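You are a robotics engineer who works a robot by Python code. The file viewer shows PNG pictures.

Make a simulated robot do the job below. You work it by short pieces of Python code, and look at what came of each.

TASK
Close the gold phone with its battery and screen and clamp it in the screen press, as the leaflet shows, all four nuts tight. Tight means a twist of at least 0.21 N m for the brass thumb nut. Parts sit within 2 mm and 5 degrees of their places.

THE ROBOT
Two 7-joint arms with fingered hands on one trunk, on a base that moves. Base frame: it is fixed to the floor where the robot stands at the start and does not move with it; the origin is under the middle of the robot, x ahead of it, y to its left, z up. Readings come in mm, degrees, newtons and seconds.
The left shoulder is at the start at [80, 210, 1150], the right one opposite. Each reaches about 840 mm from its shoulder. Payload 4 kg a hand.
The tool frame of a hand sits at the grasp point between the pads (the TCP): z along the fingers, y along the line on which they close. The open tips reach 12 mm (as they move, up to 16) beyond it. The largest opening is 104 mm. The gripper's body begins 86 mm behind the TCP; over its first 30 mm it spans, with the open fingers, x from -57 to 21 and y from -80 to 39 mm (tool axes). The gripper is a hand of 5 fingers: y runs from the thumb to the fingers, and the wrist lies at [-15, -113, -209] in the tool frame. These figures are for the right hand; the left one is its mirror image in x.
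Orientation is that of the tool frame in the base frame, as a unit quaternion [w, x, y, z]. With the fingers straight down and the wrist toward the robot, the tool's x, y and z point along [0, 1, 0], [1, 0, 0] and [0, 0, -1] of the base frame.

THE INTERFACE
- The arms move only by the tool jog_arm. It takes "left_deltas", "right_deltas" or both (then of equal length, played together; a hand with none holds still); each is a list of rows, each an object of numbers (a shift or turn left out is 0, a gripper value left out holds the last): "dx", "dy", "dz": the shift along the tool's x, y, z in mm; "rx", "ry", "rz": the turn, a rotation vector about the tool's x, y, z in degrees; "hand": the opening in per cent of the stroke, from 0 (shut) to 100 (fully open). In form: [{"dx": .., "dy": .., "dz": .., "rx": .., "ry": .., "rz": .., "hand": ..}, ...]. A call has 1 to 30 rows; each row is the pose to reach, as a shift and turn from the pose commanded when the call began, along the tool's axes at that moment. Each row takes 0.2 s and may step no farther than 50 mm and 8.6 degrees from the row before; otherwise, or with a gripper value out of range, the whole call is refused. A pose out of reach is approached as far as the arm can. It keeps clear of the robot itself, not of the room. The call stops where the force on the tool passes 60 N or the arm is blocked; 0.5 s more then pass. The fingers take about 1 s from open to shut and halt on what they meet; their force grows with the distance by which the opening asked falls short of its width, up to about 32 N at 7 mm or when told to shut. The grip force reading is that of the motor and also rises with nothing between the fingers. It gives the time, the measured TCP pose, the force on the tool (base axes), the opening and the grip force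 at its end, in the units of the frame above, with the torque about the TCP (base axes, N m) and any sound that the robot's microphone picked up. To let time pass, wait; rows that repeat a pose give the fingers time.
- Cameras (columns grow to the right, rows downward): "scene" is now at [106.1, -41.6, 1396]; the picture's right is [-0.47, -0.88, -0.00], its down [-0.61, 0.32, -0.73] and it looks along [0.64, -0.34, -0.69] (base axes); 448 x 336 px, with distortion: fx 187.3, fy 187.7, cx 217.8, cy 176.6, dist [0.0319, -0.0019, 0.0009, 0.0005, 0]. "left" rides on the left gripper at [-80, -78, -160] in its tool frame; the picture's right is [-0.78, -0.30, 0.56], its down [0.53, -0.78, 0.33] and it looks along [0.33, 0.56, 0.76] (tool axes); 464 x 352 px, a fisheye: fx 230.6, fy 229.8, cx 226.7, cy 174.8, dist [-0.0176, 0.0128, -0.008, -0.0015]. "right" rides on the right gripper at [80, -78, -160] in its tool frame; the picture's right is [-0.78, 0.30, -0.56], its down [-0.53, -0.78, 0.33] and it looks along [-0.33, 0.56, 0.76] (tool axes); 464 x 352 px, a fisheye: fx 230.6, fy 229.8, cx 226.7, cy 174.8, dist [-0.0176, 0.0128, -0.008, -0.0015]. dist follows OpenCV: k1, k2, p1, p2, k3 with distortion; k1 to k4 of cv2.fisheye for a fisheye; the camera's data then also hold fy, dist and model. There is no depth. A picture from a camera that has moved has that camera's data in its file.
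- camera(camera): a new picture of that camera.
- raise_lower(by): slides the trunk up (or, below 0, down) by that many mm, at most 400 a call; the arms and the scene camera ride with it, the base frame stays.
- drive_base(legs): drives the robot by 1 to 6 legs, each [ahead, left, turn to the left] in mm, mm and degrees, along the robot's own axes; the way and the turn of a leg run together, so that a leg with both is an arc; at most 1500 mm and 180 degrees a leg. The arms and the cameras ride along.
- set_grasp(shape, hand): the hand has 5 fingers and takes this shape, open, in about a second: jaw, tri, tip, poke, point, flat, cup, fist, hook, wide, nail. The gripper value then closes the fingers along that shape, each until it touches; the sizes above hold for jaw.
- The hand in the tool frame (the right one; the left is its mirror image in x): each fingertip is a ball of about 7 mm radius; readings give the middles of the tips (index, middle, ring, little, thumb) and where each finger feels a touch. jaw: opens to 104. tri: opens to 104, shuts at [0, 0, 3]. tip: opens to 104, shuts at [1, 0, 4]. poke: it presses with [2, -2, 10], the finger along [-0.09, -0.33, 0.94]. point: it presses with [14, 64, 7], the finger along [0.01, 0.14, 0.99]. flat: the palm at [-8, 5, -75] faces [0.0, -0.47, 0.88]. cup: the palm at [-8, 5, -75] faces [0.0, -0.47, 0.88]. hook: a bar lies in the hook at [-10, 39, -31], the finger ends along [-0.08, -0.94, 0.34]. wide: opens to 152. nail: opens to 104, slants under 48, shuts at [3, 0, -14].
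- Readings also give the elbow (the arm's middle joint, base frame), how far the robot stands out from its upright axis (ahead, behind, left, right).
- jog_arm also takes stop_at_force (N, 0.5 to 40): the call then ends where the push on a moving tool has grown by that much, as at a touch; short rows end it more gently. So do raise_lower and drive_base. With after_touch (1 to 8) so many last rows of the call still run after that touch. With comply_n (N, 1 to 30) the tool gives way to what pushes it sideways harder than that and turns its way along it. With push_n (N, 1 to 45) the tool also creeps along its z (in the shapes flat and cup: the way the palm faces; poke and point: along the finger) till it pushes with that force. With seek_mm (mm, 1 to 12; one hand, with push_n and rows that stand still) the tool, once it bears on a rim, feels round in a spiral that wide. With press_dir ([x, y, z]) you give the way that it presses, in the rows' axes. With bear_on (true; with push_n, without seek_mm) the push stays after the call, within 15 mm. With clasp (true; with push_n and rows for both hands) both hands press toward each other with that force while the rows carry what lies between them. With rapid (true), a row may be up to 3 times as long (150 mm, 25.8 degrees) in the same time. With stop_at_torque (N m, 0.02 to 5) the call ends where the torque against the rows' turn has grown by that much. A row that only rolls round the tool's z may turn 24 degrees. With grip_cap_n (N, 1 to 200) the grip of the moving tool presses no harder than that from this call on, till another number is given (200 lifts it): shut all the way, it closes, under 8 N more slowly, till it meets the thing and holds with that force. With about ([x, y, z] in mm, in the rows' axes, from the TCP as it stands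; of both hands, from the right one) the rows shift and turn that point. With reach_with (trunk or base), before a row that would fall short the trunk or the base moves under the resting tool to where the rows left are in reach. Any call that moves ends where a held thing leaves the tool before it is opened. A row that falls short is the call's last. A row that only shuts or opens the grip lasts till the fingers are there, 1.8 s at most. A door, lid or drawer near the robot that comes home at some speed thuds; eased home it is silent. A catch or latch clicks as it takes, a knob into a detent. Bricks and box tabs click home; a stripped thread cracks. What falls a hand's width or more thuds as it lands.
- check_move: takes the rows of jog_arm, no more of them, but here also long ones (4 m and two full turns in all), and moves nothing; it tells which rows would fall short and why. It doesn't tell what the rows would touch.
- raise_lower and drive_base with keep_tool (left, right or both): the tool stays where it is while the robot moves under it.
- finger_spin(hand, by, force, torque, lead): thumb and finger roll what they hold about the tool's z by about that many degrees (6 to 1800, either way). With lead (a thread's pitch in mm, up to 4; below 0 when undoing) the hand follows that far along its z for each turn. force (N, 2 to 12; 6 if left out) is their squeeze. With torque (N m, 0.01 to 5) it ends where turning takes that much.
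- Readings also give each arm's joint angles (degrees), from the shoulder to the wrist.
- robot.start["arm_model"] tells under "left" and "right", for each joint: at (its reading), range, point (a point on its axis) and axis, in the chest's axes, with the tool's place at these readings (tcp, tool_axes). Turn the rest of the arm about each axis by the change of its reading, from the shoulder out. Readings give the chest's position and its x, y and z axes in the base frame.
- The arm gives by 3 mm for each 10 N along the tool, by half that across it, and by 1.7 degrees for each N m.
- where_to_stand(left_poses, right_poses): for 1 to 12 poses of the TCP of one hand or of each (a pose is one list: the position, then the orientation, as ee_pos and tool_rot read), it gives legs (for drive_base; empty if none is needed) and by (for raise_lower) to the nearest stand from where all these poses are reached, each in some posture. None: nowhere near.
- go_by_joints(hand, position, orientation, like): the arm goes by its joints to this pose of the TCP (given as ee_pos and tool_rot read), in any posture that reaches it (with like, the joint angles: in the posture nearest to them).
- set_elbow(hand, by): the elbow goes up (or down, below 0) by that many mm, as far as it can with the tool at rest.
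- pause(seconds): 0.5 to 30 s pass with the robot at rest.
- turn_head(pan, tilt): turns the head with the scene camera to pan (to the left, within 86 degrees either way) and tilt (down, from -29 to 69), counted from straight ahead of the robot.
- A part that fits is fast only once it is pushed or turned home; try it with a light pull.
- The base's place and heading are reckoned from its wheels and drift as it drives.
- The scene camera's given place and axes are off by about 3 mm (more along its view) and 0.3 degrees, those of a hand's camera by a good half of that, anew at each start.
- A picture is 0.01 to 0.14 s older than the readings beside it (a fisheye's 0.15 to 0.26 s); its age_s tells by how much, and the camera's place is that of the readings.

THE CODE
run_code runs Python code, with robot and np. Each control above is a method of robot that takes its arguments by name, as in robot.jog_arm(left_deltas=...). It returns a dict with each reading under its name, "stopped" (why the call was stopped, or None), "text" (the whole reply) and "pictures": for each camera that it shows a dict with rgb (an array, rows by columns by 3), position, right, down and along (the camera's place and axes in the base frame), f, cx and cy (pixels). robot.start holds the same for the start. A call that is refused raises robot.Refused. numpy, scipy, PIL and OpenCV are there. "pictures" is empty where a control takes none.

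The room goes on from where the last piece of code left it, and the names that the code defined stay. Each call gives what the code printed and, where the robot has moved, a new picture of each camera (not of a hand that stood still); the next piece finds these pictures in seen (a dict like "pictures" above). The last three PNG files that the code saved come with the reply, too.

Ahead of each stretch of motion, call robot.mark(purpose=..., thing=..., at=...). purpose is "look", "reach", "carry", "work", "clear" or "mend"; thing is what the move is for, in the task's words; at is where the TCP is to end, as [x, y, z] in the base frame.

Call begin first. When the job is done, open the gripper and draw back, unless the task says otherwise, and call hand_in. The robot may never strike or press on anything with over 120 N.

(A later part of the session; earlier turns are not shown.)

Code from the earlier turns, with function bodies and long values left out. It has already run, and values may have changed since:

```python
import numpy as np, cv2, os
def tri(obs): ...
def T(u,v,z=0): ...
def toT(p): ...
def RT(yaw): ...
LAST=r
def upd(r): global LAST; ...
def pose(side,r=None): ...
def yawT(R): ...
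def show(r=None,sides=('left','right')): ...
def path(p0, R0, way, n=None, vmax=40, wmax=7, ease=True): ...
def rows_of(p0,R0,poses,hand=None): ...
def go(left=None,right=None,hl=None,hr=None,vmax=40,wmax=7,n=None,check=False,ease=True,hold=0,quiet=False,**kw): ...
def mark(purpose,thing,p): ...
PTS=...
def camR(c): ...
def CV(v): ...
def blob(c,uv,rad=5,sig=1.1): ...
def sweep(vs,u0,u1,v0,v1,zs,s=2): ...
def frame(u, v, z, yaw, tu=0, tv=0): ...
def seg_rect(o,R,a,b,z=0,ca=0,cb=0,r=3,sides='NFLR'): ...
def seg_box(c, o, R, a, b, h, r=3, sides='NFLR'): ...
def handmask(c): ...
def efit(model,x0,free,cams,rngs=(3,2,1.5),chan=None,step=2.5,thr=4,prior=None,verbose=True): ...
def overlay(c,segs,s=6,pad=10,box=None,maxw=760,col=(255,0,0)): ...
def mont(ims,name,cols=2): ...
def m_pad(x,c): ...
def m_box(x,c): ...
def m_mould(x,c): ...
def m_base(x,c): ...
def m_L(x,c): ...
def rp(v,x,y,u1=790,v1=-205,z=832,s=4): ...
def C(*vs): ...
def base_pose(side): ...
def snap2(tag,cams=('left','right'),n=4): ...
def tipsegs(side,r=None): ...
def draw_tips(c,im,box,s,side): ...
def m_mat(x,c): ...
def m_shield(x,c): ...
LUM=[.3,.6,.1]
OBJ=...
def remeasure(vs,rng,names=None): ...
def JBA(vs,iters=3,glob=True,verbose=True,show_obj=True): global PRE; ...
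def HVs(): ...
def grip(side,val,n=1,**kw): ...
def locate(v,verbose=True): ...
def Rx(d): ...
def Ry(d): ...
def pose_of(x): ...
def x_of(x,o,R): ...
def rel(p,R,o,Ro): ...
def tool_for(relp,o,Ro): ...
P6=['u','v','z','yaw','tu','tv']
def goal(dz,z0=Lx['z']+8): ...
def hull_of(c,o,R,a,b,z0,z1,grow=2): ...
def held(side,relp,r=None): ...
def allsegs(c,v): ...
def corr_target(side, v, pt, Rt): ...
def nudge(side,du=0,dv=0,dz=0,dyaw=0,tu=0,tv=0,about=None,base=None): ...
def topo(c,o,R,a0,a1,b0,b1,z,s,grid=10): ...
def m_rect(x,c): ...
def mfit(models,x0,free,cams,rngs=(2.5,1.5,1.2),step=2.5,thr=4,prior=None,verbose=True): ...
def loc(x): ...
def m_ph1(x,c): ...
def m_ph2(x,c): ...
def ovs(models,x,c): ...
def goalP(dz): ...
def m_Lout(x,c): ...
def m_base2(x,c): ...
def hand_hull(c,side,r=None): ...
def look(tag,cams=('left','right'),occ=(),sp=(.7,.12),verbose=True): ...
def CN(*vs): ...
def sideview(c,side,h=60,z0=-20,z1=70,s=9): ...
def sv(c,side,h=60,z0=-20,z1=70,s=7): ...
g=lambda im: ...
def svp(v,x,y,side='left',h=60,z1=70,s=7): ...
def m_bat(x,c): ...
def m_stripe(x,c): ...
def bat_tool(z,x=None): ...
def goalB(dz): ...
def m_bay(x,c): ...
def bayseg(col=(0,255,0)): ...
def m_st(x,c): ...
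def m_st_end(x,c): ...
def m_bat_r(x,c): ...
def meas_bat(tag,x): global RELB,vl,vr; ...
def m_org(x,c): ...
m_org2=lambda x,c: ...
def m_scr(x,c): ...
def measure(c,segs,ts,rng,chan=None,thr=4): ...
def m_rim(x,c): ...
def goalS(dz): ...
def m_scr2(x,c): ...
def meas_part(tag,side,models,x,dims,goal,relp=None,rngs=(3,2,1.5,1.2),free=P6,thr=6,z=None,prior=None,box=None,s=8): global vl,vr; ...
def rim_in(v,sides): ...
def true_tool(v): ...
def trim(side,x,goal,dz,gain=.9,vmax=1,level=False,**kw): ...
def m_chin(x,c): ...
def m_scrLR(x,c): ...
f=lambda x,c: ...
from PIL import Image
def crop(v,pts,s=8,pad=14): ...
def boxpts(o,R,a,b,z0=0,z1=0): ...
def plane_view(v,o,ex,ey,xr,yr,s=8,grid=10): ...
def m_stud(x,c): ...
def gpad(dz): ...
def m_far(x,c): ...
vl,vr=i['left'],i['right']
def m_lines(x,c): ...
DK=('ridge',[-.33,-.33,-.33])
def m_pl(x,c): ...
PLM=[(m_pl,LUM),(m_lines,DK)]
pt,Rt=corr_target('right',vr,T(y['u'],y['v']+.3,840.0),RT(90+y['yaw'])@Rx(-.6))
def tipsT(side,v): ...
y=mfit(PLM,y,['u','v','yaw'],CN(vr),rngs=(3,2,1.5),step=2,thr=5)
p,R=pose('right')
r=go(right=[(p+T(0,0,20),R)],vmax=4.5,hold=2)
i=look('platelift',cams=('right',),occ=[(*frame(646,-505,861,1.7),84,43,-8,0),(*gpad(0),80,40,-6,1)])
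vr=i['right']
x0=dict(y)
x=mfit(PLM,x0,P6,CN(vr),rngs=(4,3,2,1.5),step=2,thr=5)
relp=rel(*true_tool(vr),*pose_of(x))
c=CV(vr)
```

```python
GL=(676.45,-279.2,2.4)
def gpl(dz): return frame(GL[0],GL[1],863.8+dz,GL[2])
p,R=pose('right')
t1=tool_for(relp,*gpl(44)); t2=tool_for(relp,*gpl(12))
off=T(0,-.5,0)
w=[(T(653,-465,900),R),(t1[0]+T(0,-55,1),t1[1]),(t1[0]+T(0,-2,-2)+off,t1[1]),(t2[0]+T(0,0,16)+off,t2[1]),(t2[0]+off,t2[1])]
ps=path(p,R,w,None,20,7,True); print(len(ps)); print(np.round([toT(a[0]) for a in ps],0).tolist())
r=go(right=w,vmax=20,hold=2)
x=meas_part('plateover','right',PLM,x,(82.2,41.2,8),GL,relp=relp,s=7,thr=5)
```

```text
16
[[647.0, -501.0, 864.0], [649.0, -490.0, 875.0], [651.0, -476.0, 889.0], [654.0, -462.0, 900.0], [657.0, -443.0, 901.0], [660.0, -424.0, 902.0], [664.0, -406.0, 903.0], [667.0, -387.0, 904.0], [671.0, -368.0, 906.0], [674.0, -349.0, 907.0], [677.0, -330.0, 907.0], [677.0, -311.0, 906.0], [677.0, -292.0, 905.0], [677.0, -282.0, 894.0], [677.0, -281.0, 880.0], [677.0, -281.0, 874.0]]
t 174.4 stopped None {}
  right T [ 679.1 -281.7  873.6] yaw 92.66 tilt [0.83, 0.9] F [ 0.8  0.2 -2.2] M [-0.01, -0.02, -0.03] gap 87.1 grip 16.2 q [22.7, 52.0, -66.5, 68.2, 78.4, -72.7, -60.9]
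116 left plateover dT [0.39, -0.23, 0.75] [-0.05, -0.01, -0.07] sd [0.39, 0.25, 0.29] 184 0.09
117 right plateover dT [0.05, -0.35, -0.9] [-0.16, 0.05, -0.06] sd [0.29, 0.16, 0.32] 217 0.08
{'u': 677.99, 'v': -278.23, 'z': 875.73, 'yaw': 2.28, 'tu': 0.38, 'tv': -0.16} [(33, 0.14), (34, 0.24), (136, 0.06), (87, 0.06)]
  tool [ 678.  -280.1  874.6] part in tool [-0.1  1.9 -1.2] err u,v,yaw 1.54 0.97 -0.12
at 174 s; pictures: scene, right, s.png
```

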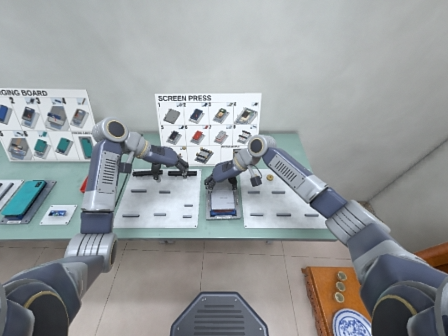

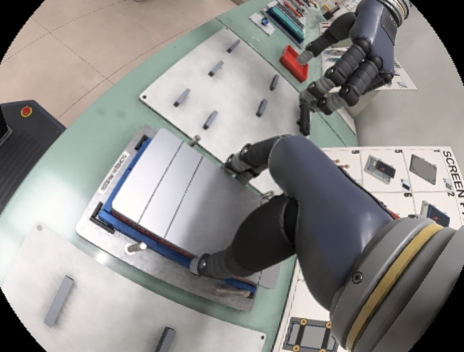

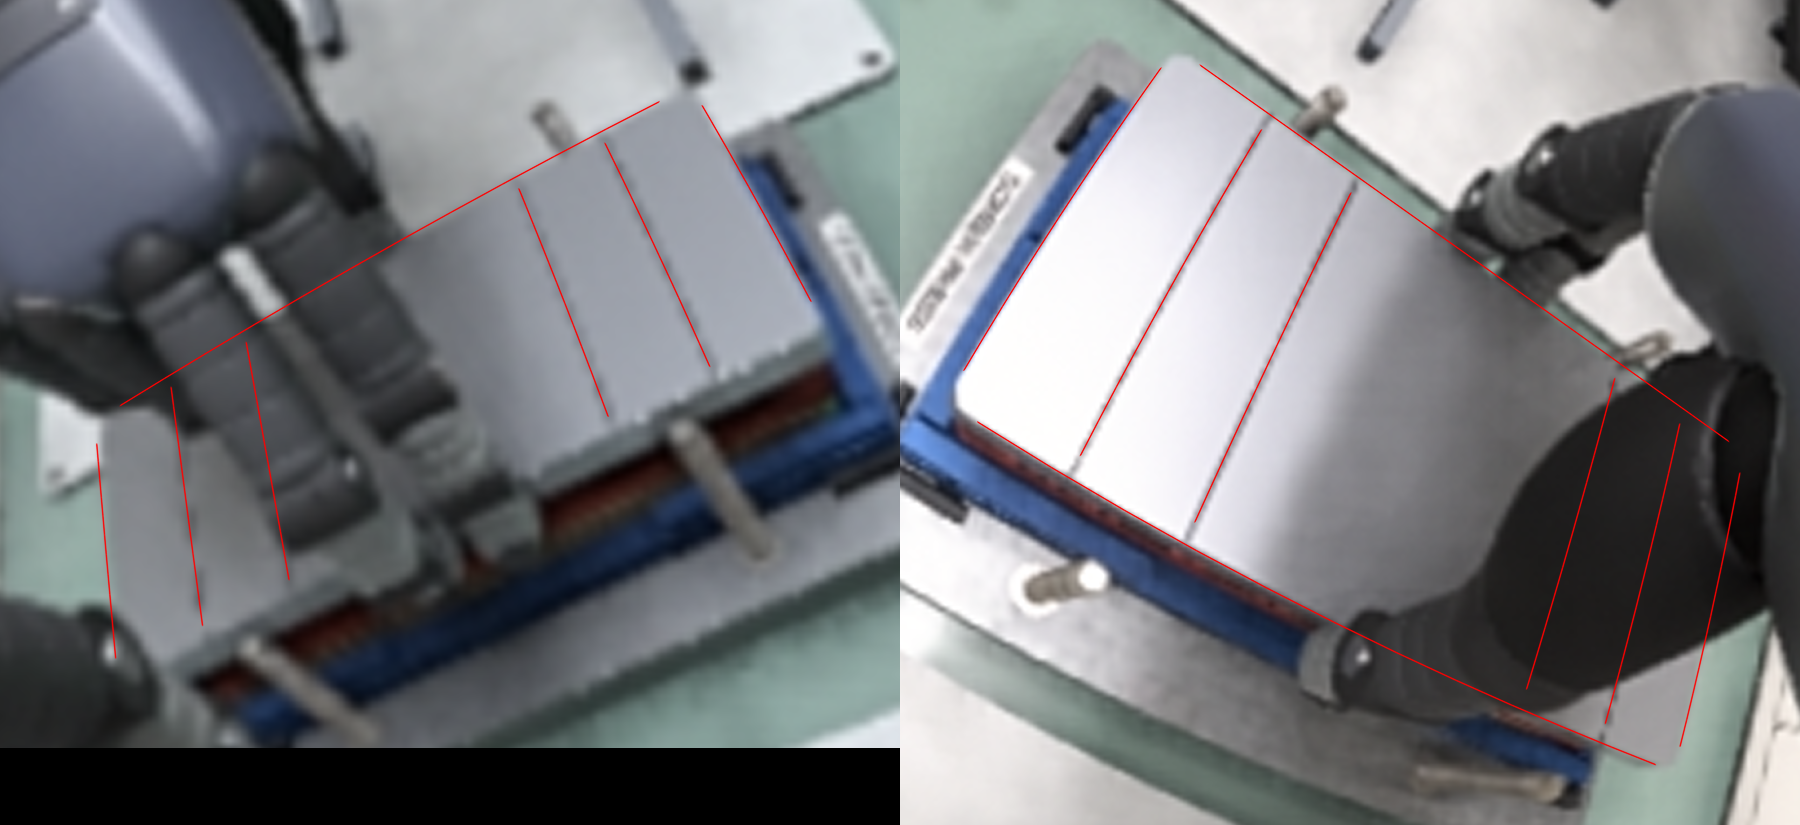

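```python
r=trim('right',x,GL,-10,gain=.75,vmax=4,level=True)
x=meas_part('platelow','right',PLM,x,(82.2,41.2,8),GL,s=7,thr=5)
```

```text
t 176.0 stopped None {}
  right T [ 675.9 -282.4  864.2] yaw 92.66 tilt [0.77, 0.31] F [ 0.3  0.1 -1.7] M [-0.02, 0.01, -0.02] gap 87.1 grip 15.9 q [22.8, 51.1, -67.0, 67.8, 77.6, -72.2, -61.4]
118 left platelow dT [0.35, -0.31, 0.81] [-0.05, -0.0, -0.06] sd [0.39, 0.26, 0.29] 180 0.09
119 right platelow dT [0.41, 0.73, 0.25] [0.04, -0.02, 0.02] sd [0.26, 0.15, 0.33] 226 0.09
{'u': 675.46, 'v': -279.74, 'z': 865.37, 'yaw': 2.26, 'tu': -0.56, 'tv': 0.01} [(35, 0.08), (36, 0.14), (140, 0.09), (87, 0.05)]
  tool [ 675.5 -281.5  864.3] part in tool [-0.1  1.8 -1.1] err u,v,yaw -0.99 -0.54 -0.14
at 176 s; pictures: scene, right, s.png
```

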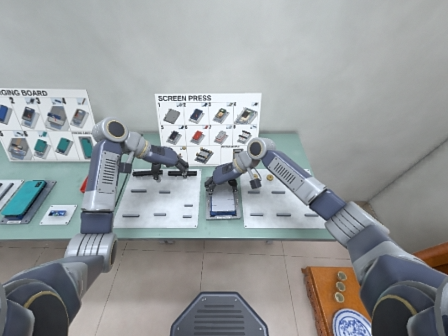

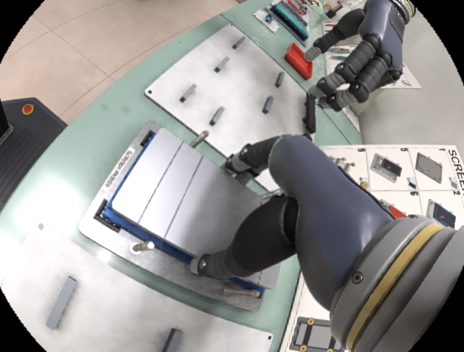

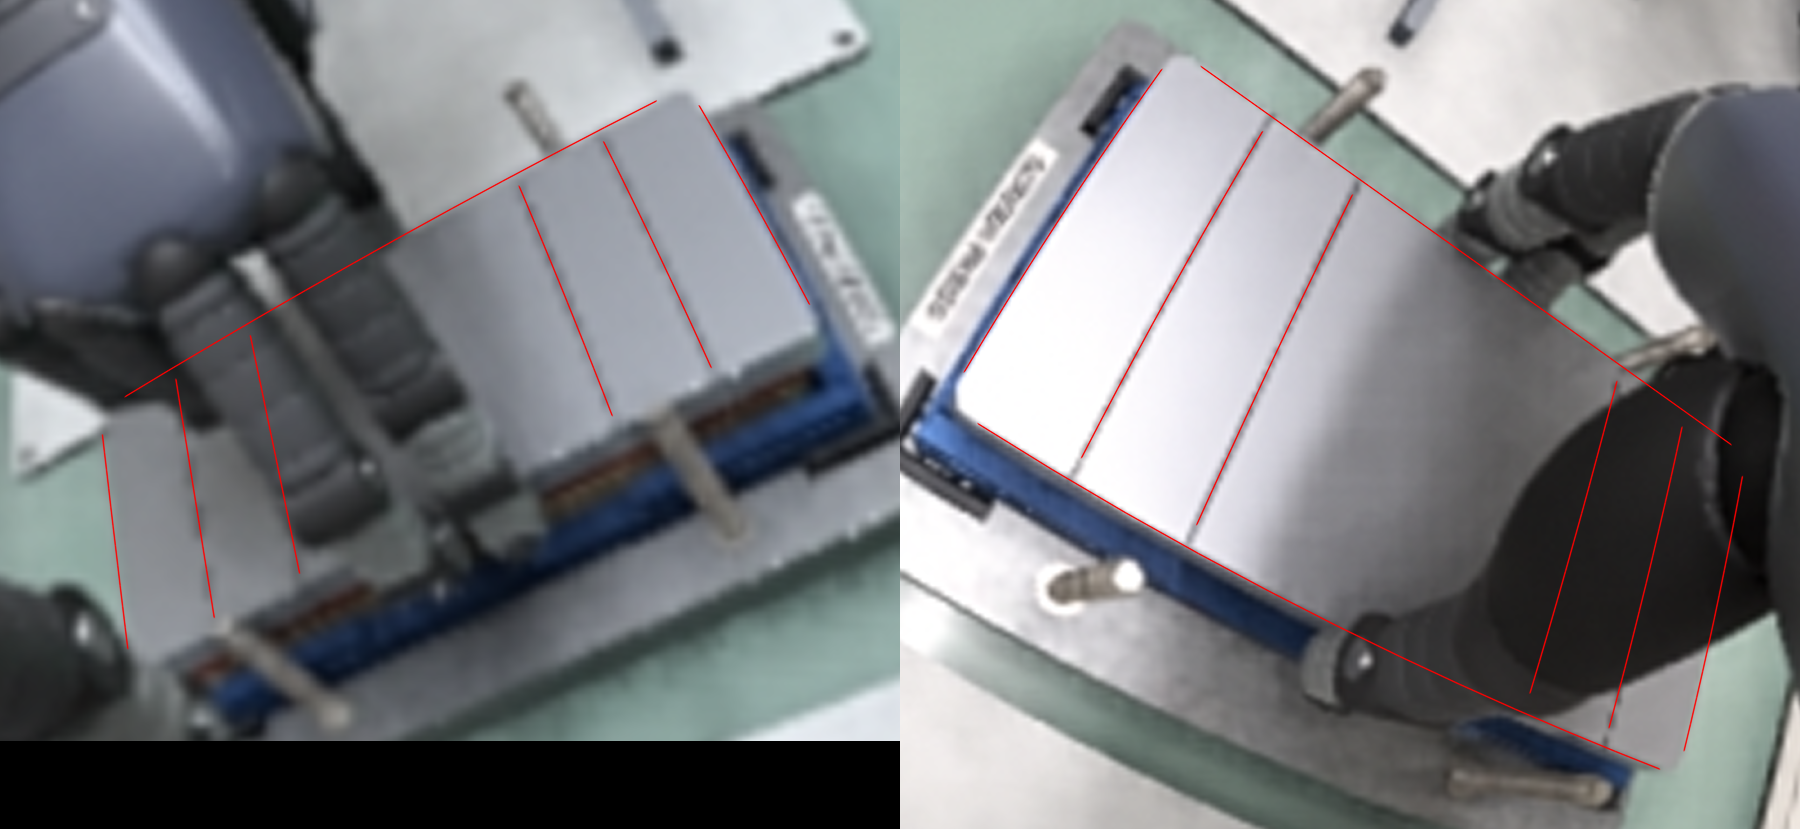

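```python
w=[nudge('right',1.0,.55,-.3,.1,tu=.3),nudge('right',1.0,.55,-2.2,.1,tu=.3)]
p,R=pose('right')
rows=rows_of(p,R,[w[0],w[0],w[1],w[1],w[1]],None)
r=upd(robot.jog_arm(right_deltas=rows)); show(r,('right',))
x=meas_part('plateset','right',PLM,x,(82.2,41.2,8),GL,s=7,thr=5)
```

```text
t 177.1 stopped None {}
  right T [ 677.  -280.8  862.7] yaw 92.66 tilt [0.61, 0.76] F [-0.1  0.5 -2.1] M [-0.09, 0.0, -0.02] gap 87.1 grip 15.6 q [22.5, 51.0, -66.7, 67.1, 77.9, -71.9, -62.2]
120 left plateset dT [0.39, -0.35, 0.75] [-0.05, -0.01, -0.07] sd [0.39, 0.26, 0.29] 176 0.09
121 right plateset dT [-0.18, 0.06, -0.22] [-0.05, 0.03, -0.03] sd [0.26, 0.14, 0.31] 229 0.09
{'u': 676.98, 'v': -278.88, 'z': 863.73, 'yaw': 2.28, 'tu': -0.08, 'tv': -0.31} [(34, 0.15), (36, 0.16), (141, 0.08), (86, 0.06)]
  tool [ 677.  -280.7  862.5] part in tool [-0.   1.8 -1.2] err u,v,yaw 0.53 0.32 -0.12
at 177 s; pictures: scene, s.png
```

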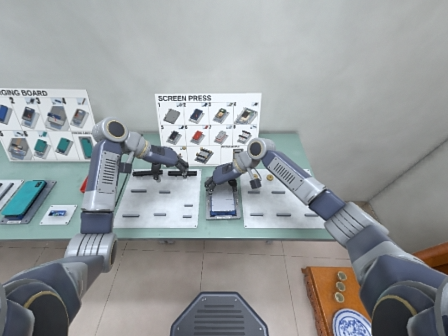

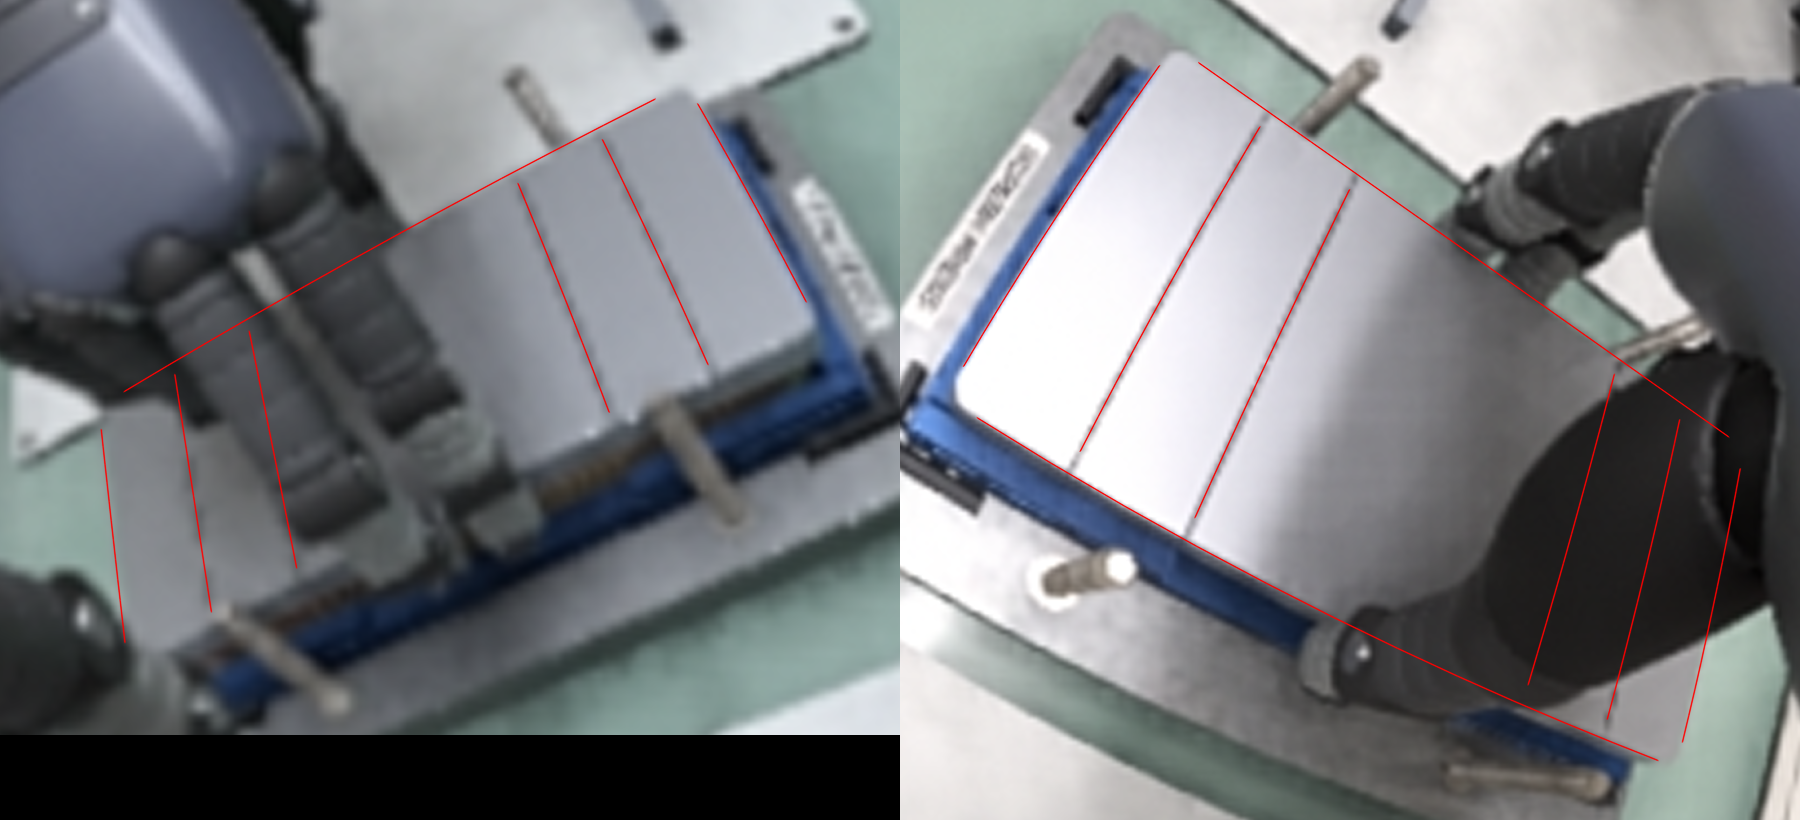

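```python
r=go(right=[nudge('right',-.3,-.2,-1.9,0)],n=2,hold=2)
x=meas_part('plateset2','right',PLM,x,(82.2,41.2,8),GL,s=7,thr=5)
```

```text
t 178.0 stopped None {}
  right T [ 677.3 -280.9  862.2] yaw 92.66 tilt [0.61, 0.76] F [0.1 0.7 1.4] M [-0.04, -0.02, 0.0] gap 87.1 grip 15.8 q [22.5, 50.9, -66.6, 66.9, 78.0, -71.9, -62.4]
122 left plateset2 dT [0.35, -0.54, 0.67] [-0.06, -0.01, -0.08] sd [0.39, 0.26, 0.29] 179 0.09
123 right plateset2 dT [-0.16, 0.11, -0.24] [-0.08, 0.03, -0.02] sd [0.25, 0.14, 0.32] 230 0.1
{'u': 677.11, 'v': -278.97, 'z': 863.53, 'yaw': 2.29, 'tu': -0.21, 'tv': -0.24} [(35, 0.19), (36, 0.18), (141, 0.08), (86, 0.07)]
  tool [ 677.2 -280.8  862. ] part in tool [-0.   1.9 -1.5] err u,v,yaw 0.66 0.23 -0.11
at 178 s; pictures: scene, s.png
```

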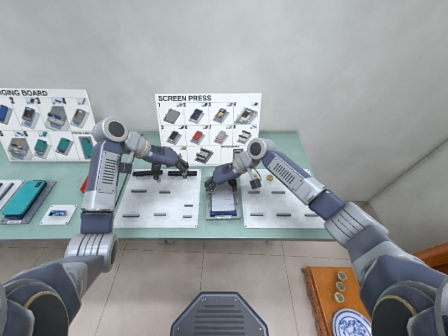

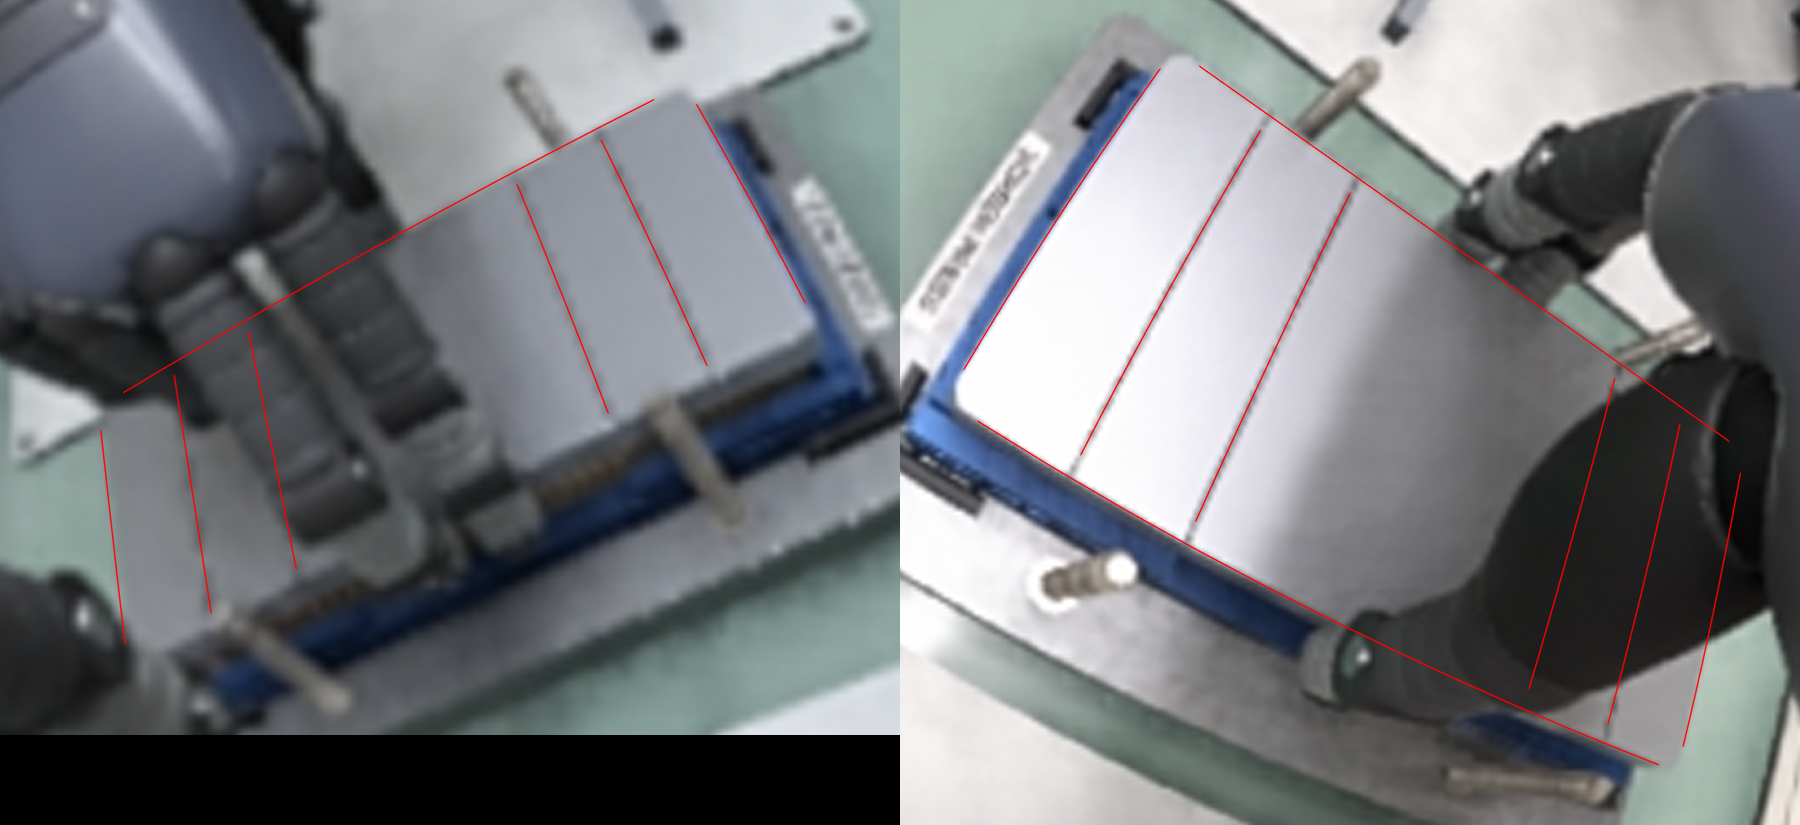

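```python
XPL=dict(x)
print({k:v for k,v in PTS.items()} if isinstance(PTS,dict) else PTS)
Image.fromarray(CV(122)['rgb']).resize((1392,1056),Image.LANCZOS).save('a.png')
Image.fromarray(CV(99)['rgb']).resize((1392,1056),Image.LANCZOS).save('b.png')
```

```text
{'aNL': array([565.4,  21.1, 824.9]), 'aNR': array([ 515.1, -272.2,  825.8]), 'aFR': array([ 774.5, -316.2,  824.9]), 'aFL': array([825.1, -22.2, 824.8]), 'bNL': array([ 484.2, -452. ,  824.5]), 'bFL': array([ 743.9, -496.4,  825. ]), 'bFR': array([ 693.9, -791. ,  824.5]), 'bNR': array([ 433.4, -746.2,  826.6]), 'n1': array([ 689.2, -542.3,  839.4]), 'n2': array([ 674.8, -607. ,  839.7]), 'n3': array([ 664.5, -673.9,  839. ]), 'n4': array([ 667.4, -748.6,  840. ])}
at 178 s; pictures: a.png, b.png
```

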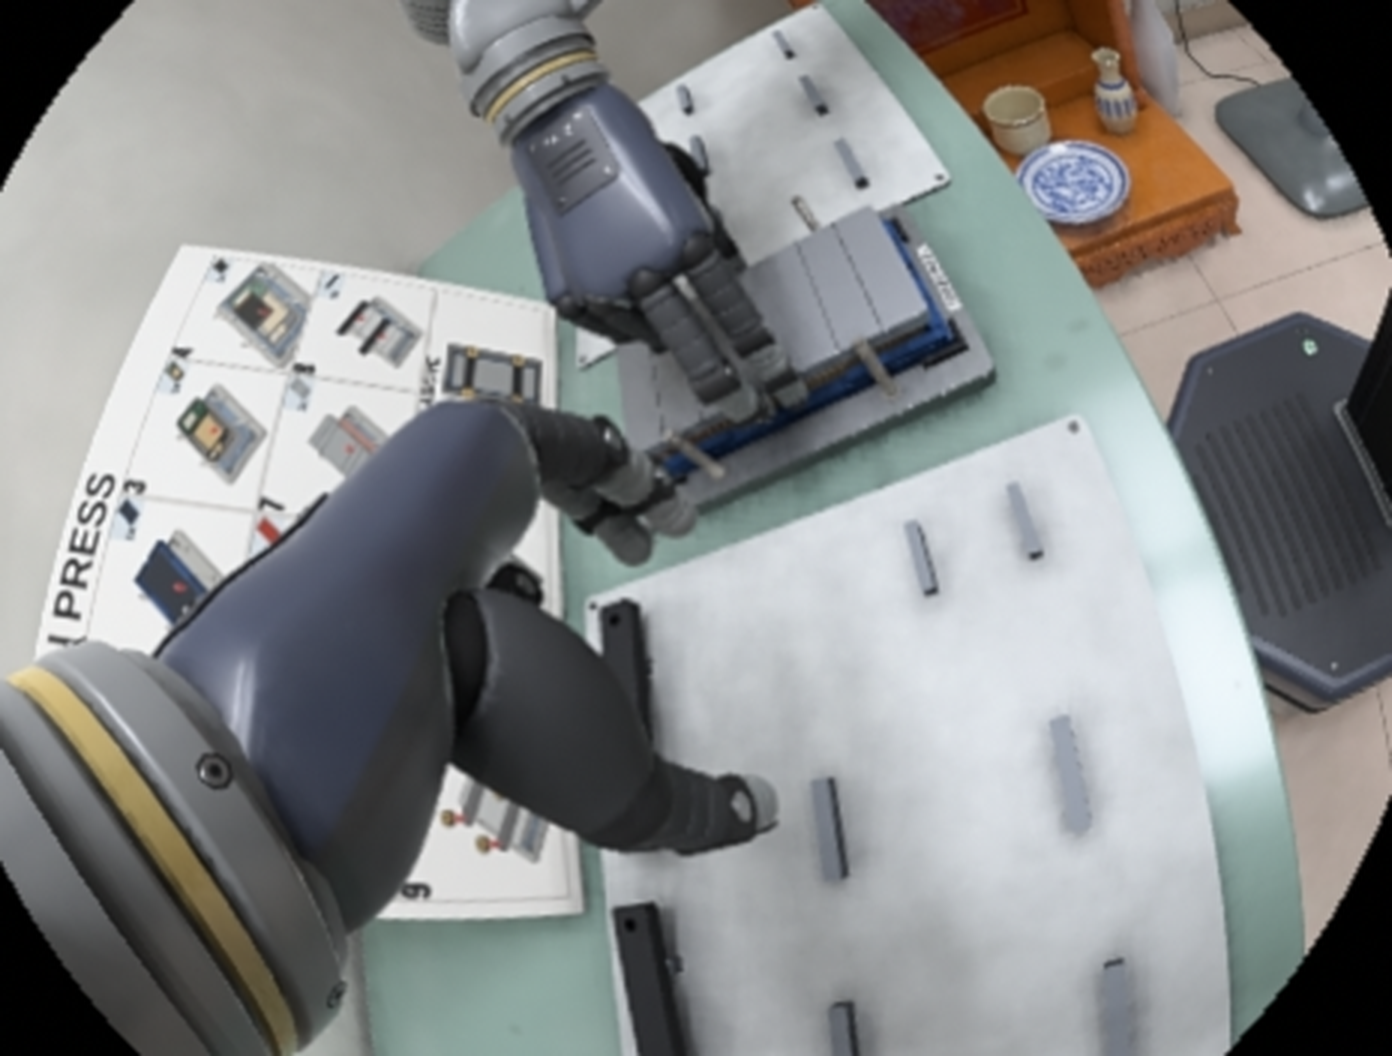

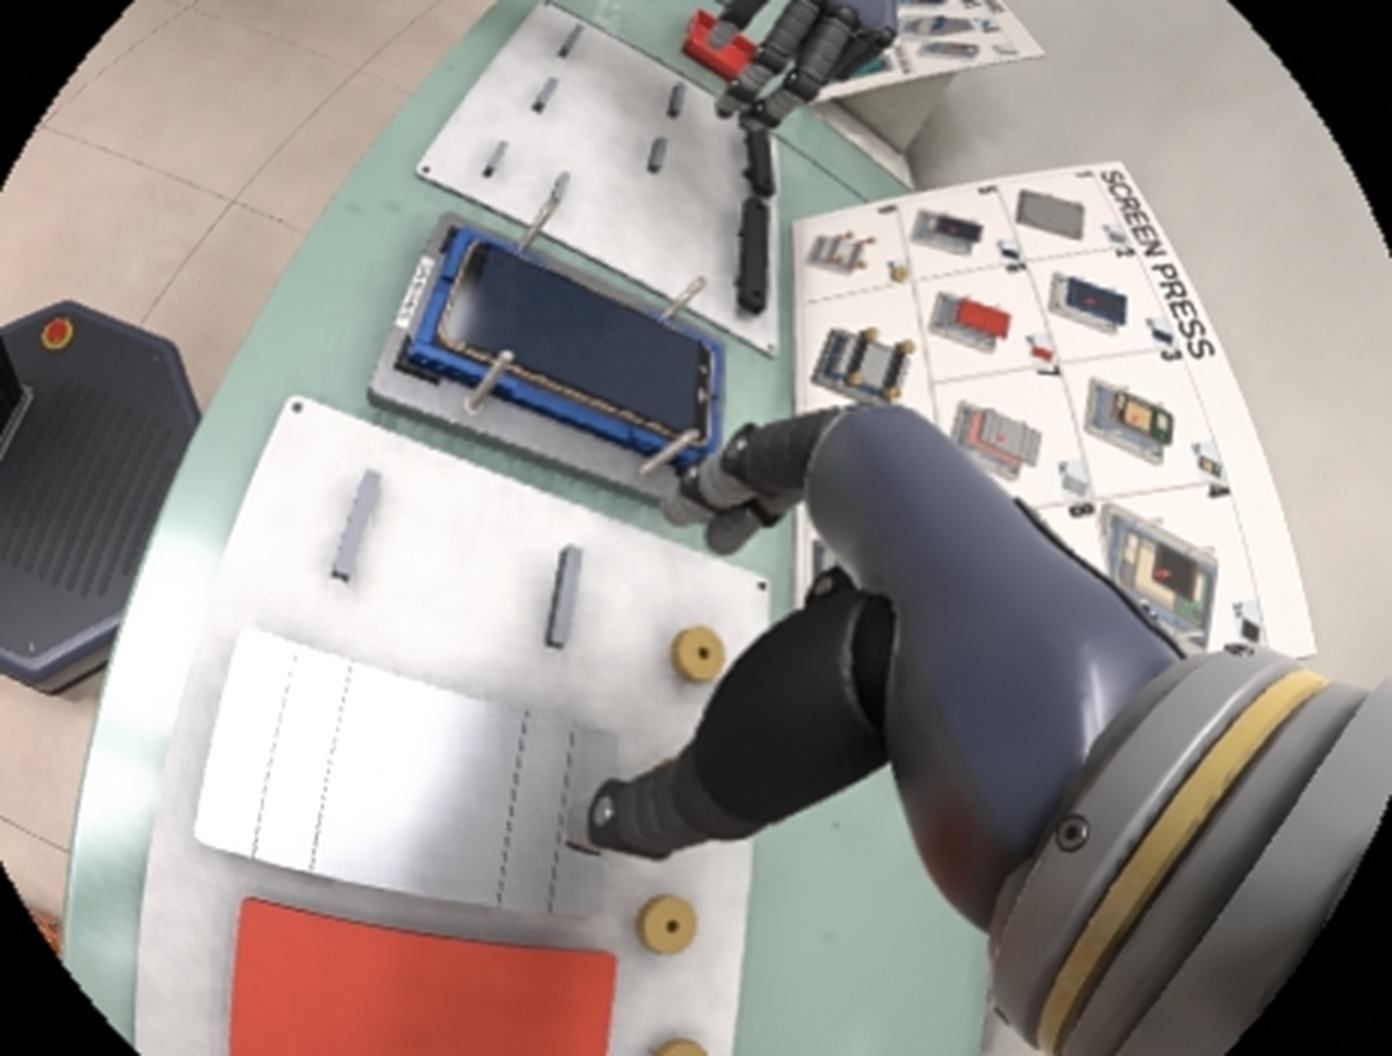

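```python
def t3(*obs):
    X,e=tri([(CV(v),a/3-1/3,b/3-1/3) for v,a,b in obs]); return toT(X),e
try:
    print('TR',t3((122,181,246),(99,1315,655)))
    print('BL',t3((122,583,912),(99,793,221)))
    print('TL',t3((101,1224,200),(99,1122,162)))
except Exception as e: print(repr(e))
```

```text
TR (array([ 993.8, -435.1, 1086.4]), [0.6, 0.6])
BL (array([836.5, -15.9, 828.3]), [0.6, 0.6])
TL (array([ 985.7,  -19.2, 1088.8]), [0.5, 0.5])
at 178 s; pictures: none, as the robot has not moved
```

```python
p,R=pose('right')
mark('clear','grey plate',T(715,-450,940))
r=upd(robot.jog_arm(right_deltas=[{'hand':82},{'hand':87},{'hand':91}])); show(r,('right',))
p,R=pose('right'); pL,RL=pose('left')
wr=[(p+T(0,0,36),R),(p+T(4,-25,56),R),(T(715,-450,940),RT(72))]
B1=OBJ['bar1']['x']
wl=[(T(745,-103,925),RT(-32)),(T(B1['u']-3,B1['v'],895),RT(-4)@Rx(-.9)),(T(B1['u'],B1['v'],872),RT(-.1)@Rx(-.9))]
print(go(left=wl,right=wr,check=True,vmax=26,wmax=6.5))
N=max(len(path(p,R,wr,None,26,6.5,True)),len(path(pL,RL,wl,None,26,6.5,True))); print(N)
pr_=path(p,R,wr,N,26,6.5,True); pl_=path(pL,RL,wl,N,26,6.5,True)
for a,b in zip(pr_,pl_): print(toT(a[0]),round(yawT(a[1])),toT(b[0]),round(yawT(b[1])))
```

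```text
t 179.3 stopped None {}
  right T [ 678.2 -280.4  860.6] yaw 92.66 tilt [0.61, 0.76] F [0.4 0.2 0.2] M [-0.02, 0.01, -0.04] gap 95.6 grip 0.1 q [22.4, 50.8, -66.6, 66.7, 78.0, -71.7, -62.6]
every row is in reach
left fingertips at the last pose, as now bent (base frame): [[800.0, -256.0, 868.0], [803.0, -240.0, 868.0], [754.0, -214.0, 927.0], [755.0, -203.0, 934.0], [713.0, -232.0, 868.0]]
right fingertips at the last pose, as now bent (base frame): [[644.0, -515.0, 934.0], [660.0, -524.0, 935.0], [648.0, -581.0, 1004.0], [659.0, -587.0, 1009.0], [606.0, -607.0, 934.0]]
15
[ 678.2 -280.4  866.4] 93 [687.5 -98.1 943.6] -74
[ 678.2 -280.4  879.7] 93 [694.  -98.6 941.5] -70
[ 678.2 -280.4  896.3] 93 [702.1 -99.3 938.9] -64
[ 680.2 -293.   906.7] 93 [ 710.2 -100.   936.3] -58
[ 682.3 -306.   916.7] 93 [ 718.2 -100.7  933.7] -52
[ 686.  -322.   919.3] 90 [ 726.3 -101.4  931. ] -46
[ 689.6 -338.   921.9] 88 [ 734.4 -102.1  928.4] -40
[ 693.2 -354.   924.5] 86 [ 742.5 -102.8  925.8] -34
[ 696.9 -370.   927.1] 83 [ 750.8 -103.7  920.6] -28
[ 700.5 -386.   929.6] 81 [ 759.3 -104.8  914.2] -22
[ 704.1 -402.   932.2] 79 [ 767.8 -105.9  907.9] -16
[ 707.7 -418.   934.8] 77 [ 776.2 -107.   901.5] -10
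[ 711.4 -434.   937.4] 74 [ 784.7 -108.1  895.2] -4
[ 713.9 -445.2  939.2] 73 [ 787.  -108.1  879.1] -1
[ 715. -450.  940.] 72 [ 787.9 -108.1  872. ] 0
at 179 s; pictures: scene, right
```

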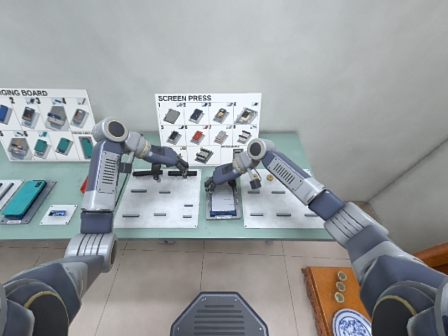

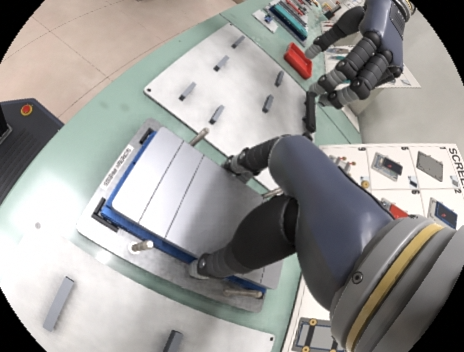

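```python
mark('reach','black bar',T(B1['u'],B1['v'],843))
rl=rows_of(pL,RL,pl_+[pl_[-1]]*2,None); rr=rows_of(p,R,pr_+[pr_[-1]]*2,None)
for k,row in enumerate(rl): row['hand']=float(np.interp(k,[0,3,11],[72,72,30]))
r=upd(robot.jog_arm(left_deltas=rl,right_deltas=rr)); show(r)
OCCP=(*gpl(0),84,43,-14,1)
i=look('barhover',occ=[OCCP]); vl,vr=i['left'],i['right']
x=mfit([(m_far,LUM),(m_lines,DK)],XPL,P6,CN(vl,vr),rngs=(2,1.5),step=2,thr=5)
print(tipsT('left',vl))
Image.fromarray(CV(vl)['rgb']).resize((1392,1056),Image.LANCZOS).save('a.png')
Image.fromarray(CV(vr)['rgb']).resize((1392,1056),Image.LANCZOS).save('b.png')
```

```text
t 182.8 stopped None {}
  left T [ 787.1 -109.5  872. ] yaw -0.01 tilt [0.81, 0.07] F [ 0.1 -0.1  0.5] M [0.0, 0.0, 0.02] gap 30.7 grip 0.0 q [11.7, 33.0, -26.0, 76.1, 4.8, -69.1, 14.8]
  right T [ 714.4 -450.3  939.6] yaw 71.99 tilt [-0.33, 0.25] F [ 0.5  0.2 -0.3] M [0.01, 0.02, 0.06] gap 95.5 grip 0.0 q [43.4, 56.1, -60.5, 73.6, 78.5, -82.0, -54.4]
124 left barhover dT [-0.2, 0.0, -0.34] [-0.02, 0.0, 0.05] sd [0.36, 0.34, 0.43] 140 0.12
125 right barhover dT [-0.17, -0.9, 1.11] [-0.05, 0.02, -0.04] sd [0.4, 0.25, 0.27] 198 0.11
{'u': 676.89, 'v': -273.39, 'z': 862.96, 'yaw': 2.11, 'tu': -0.61, 'tv': -0.19} [(36, 0.14), (62, 0.12), (60, 0.15), (57, 0.13)]
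(array([ 788. , -109.4,  871.4]), [array([ 811.2, -118.6,  867. ]), array([810.8, -99.5, 868. ]), array([ 763.6, -109.2,  868.4])], None)
at 183 s; pictures: scene, right, left, a.png, b.png
```

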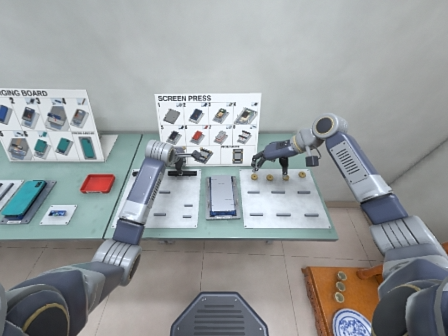

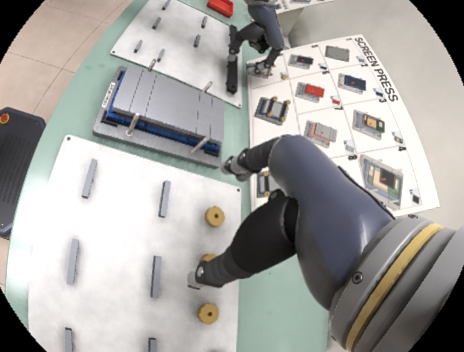

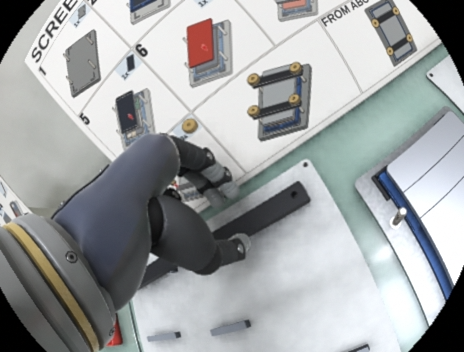

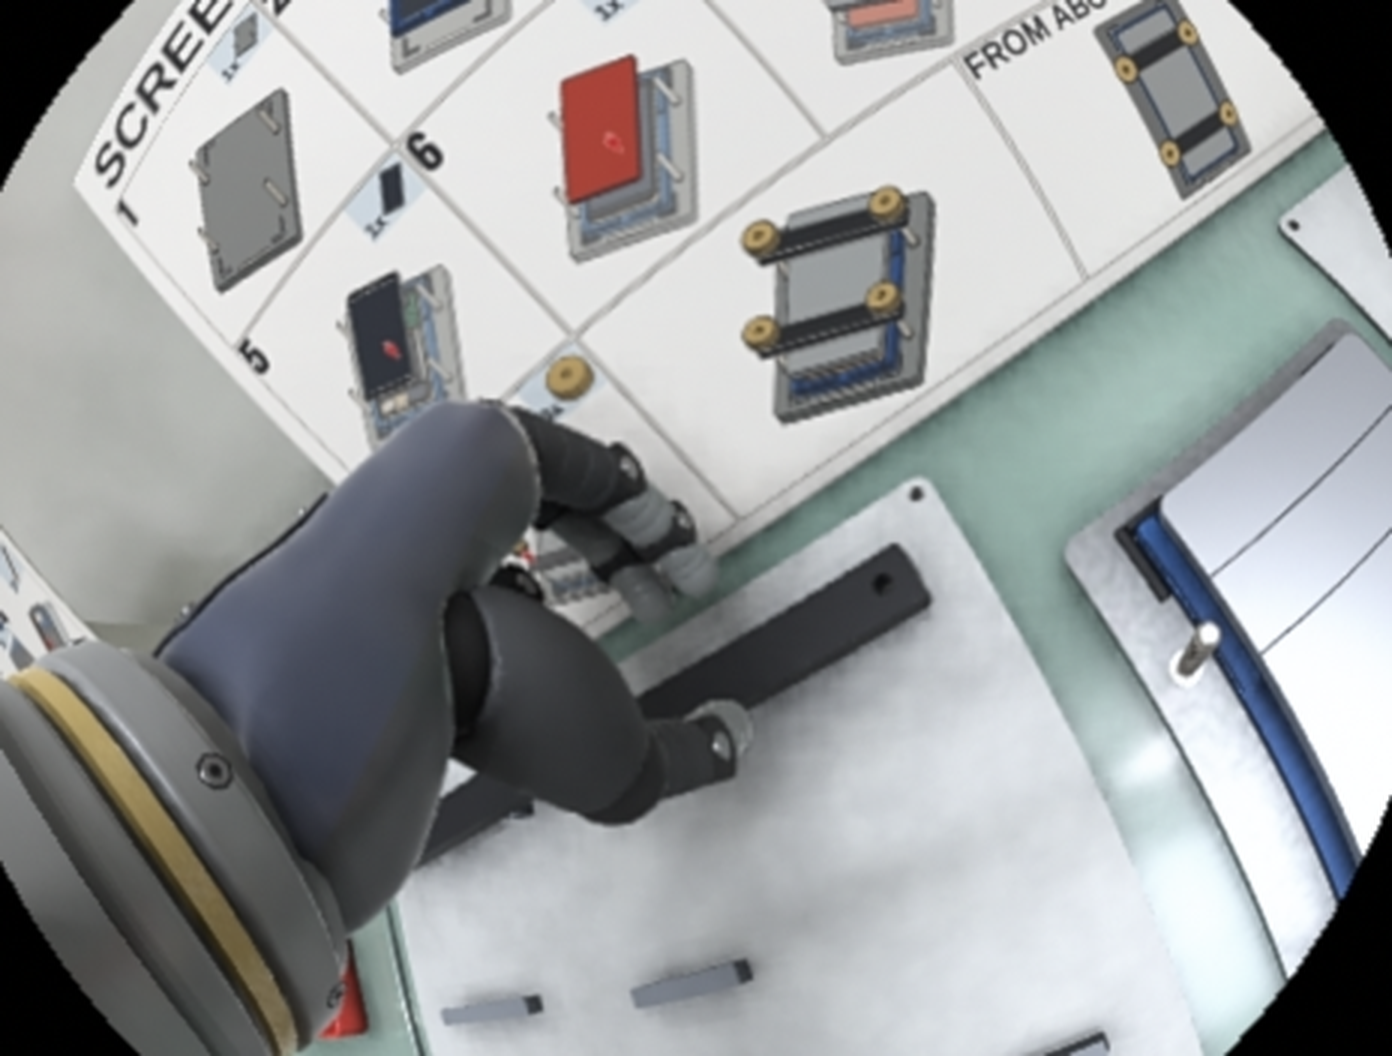

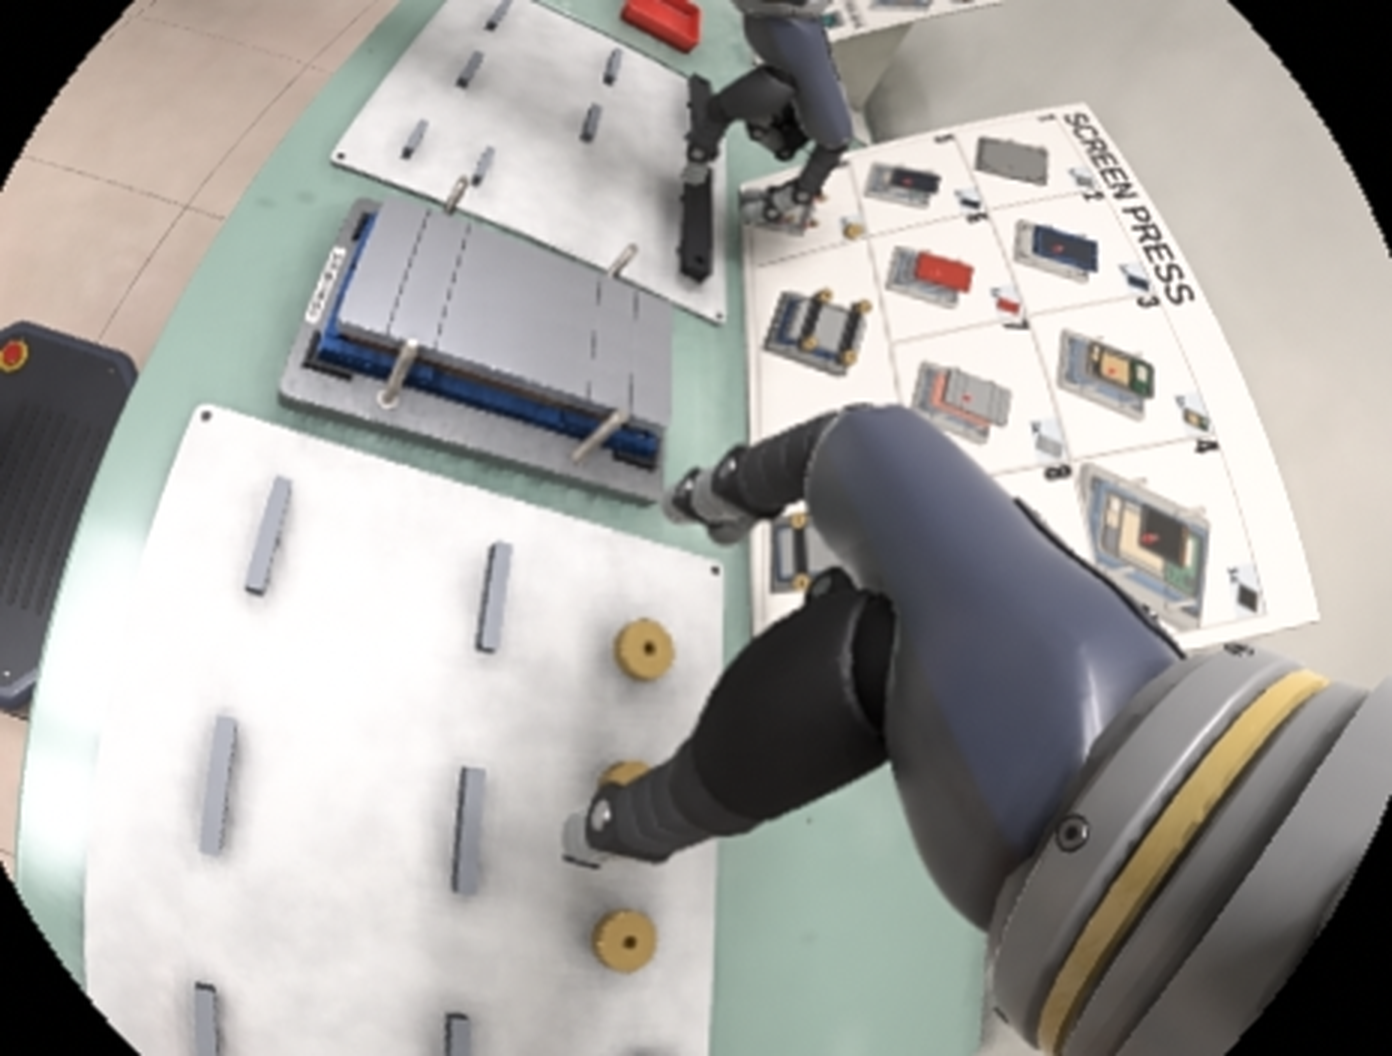

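```python
MM=[(m_pad,LUM),(m_lines,DK)]
mont([overlay(CV(v),ovs(MM,XPL,CV(v)),7,pad=20,maxw=1000) for v in (vl,vr)],'s.png')
mont([overlay(CV(v),ovs(MM,x,CV(v)),7,pad=20,maxw=1000) for v in (vl,vr)],'s2.png')
```

```text
at 183 s; pictures: s.png, s2.png
```

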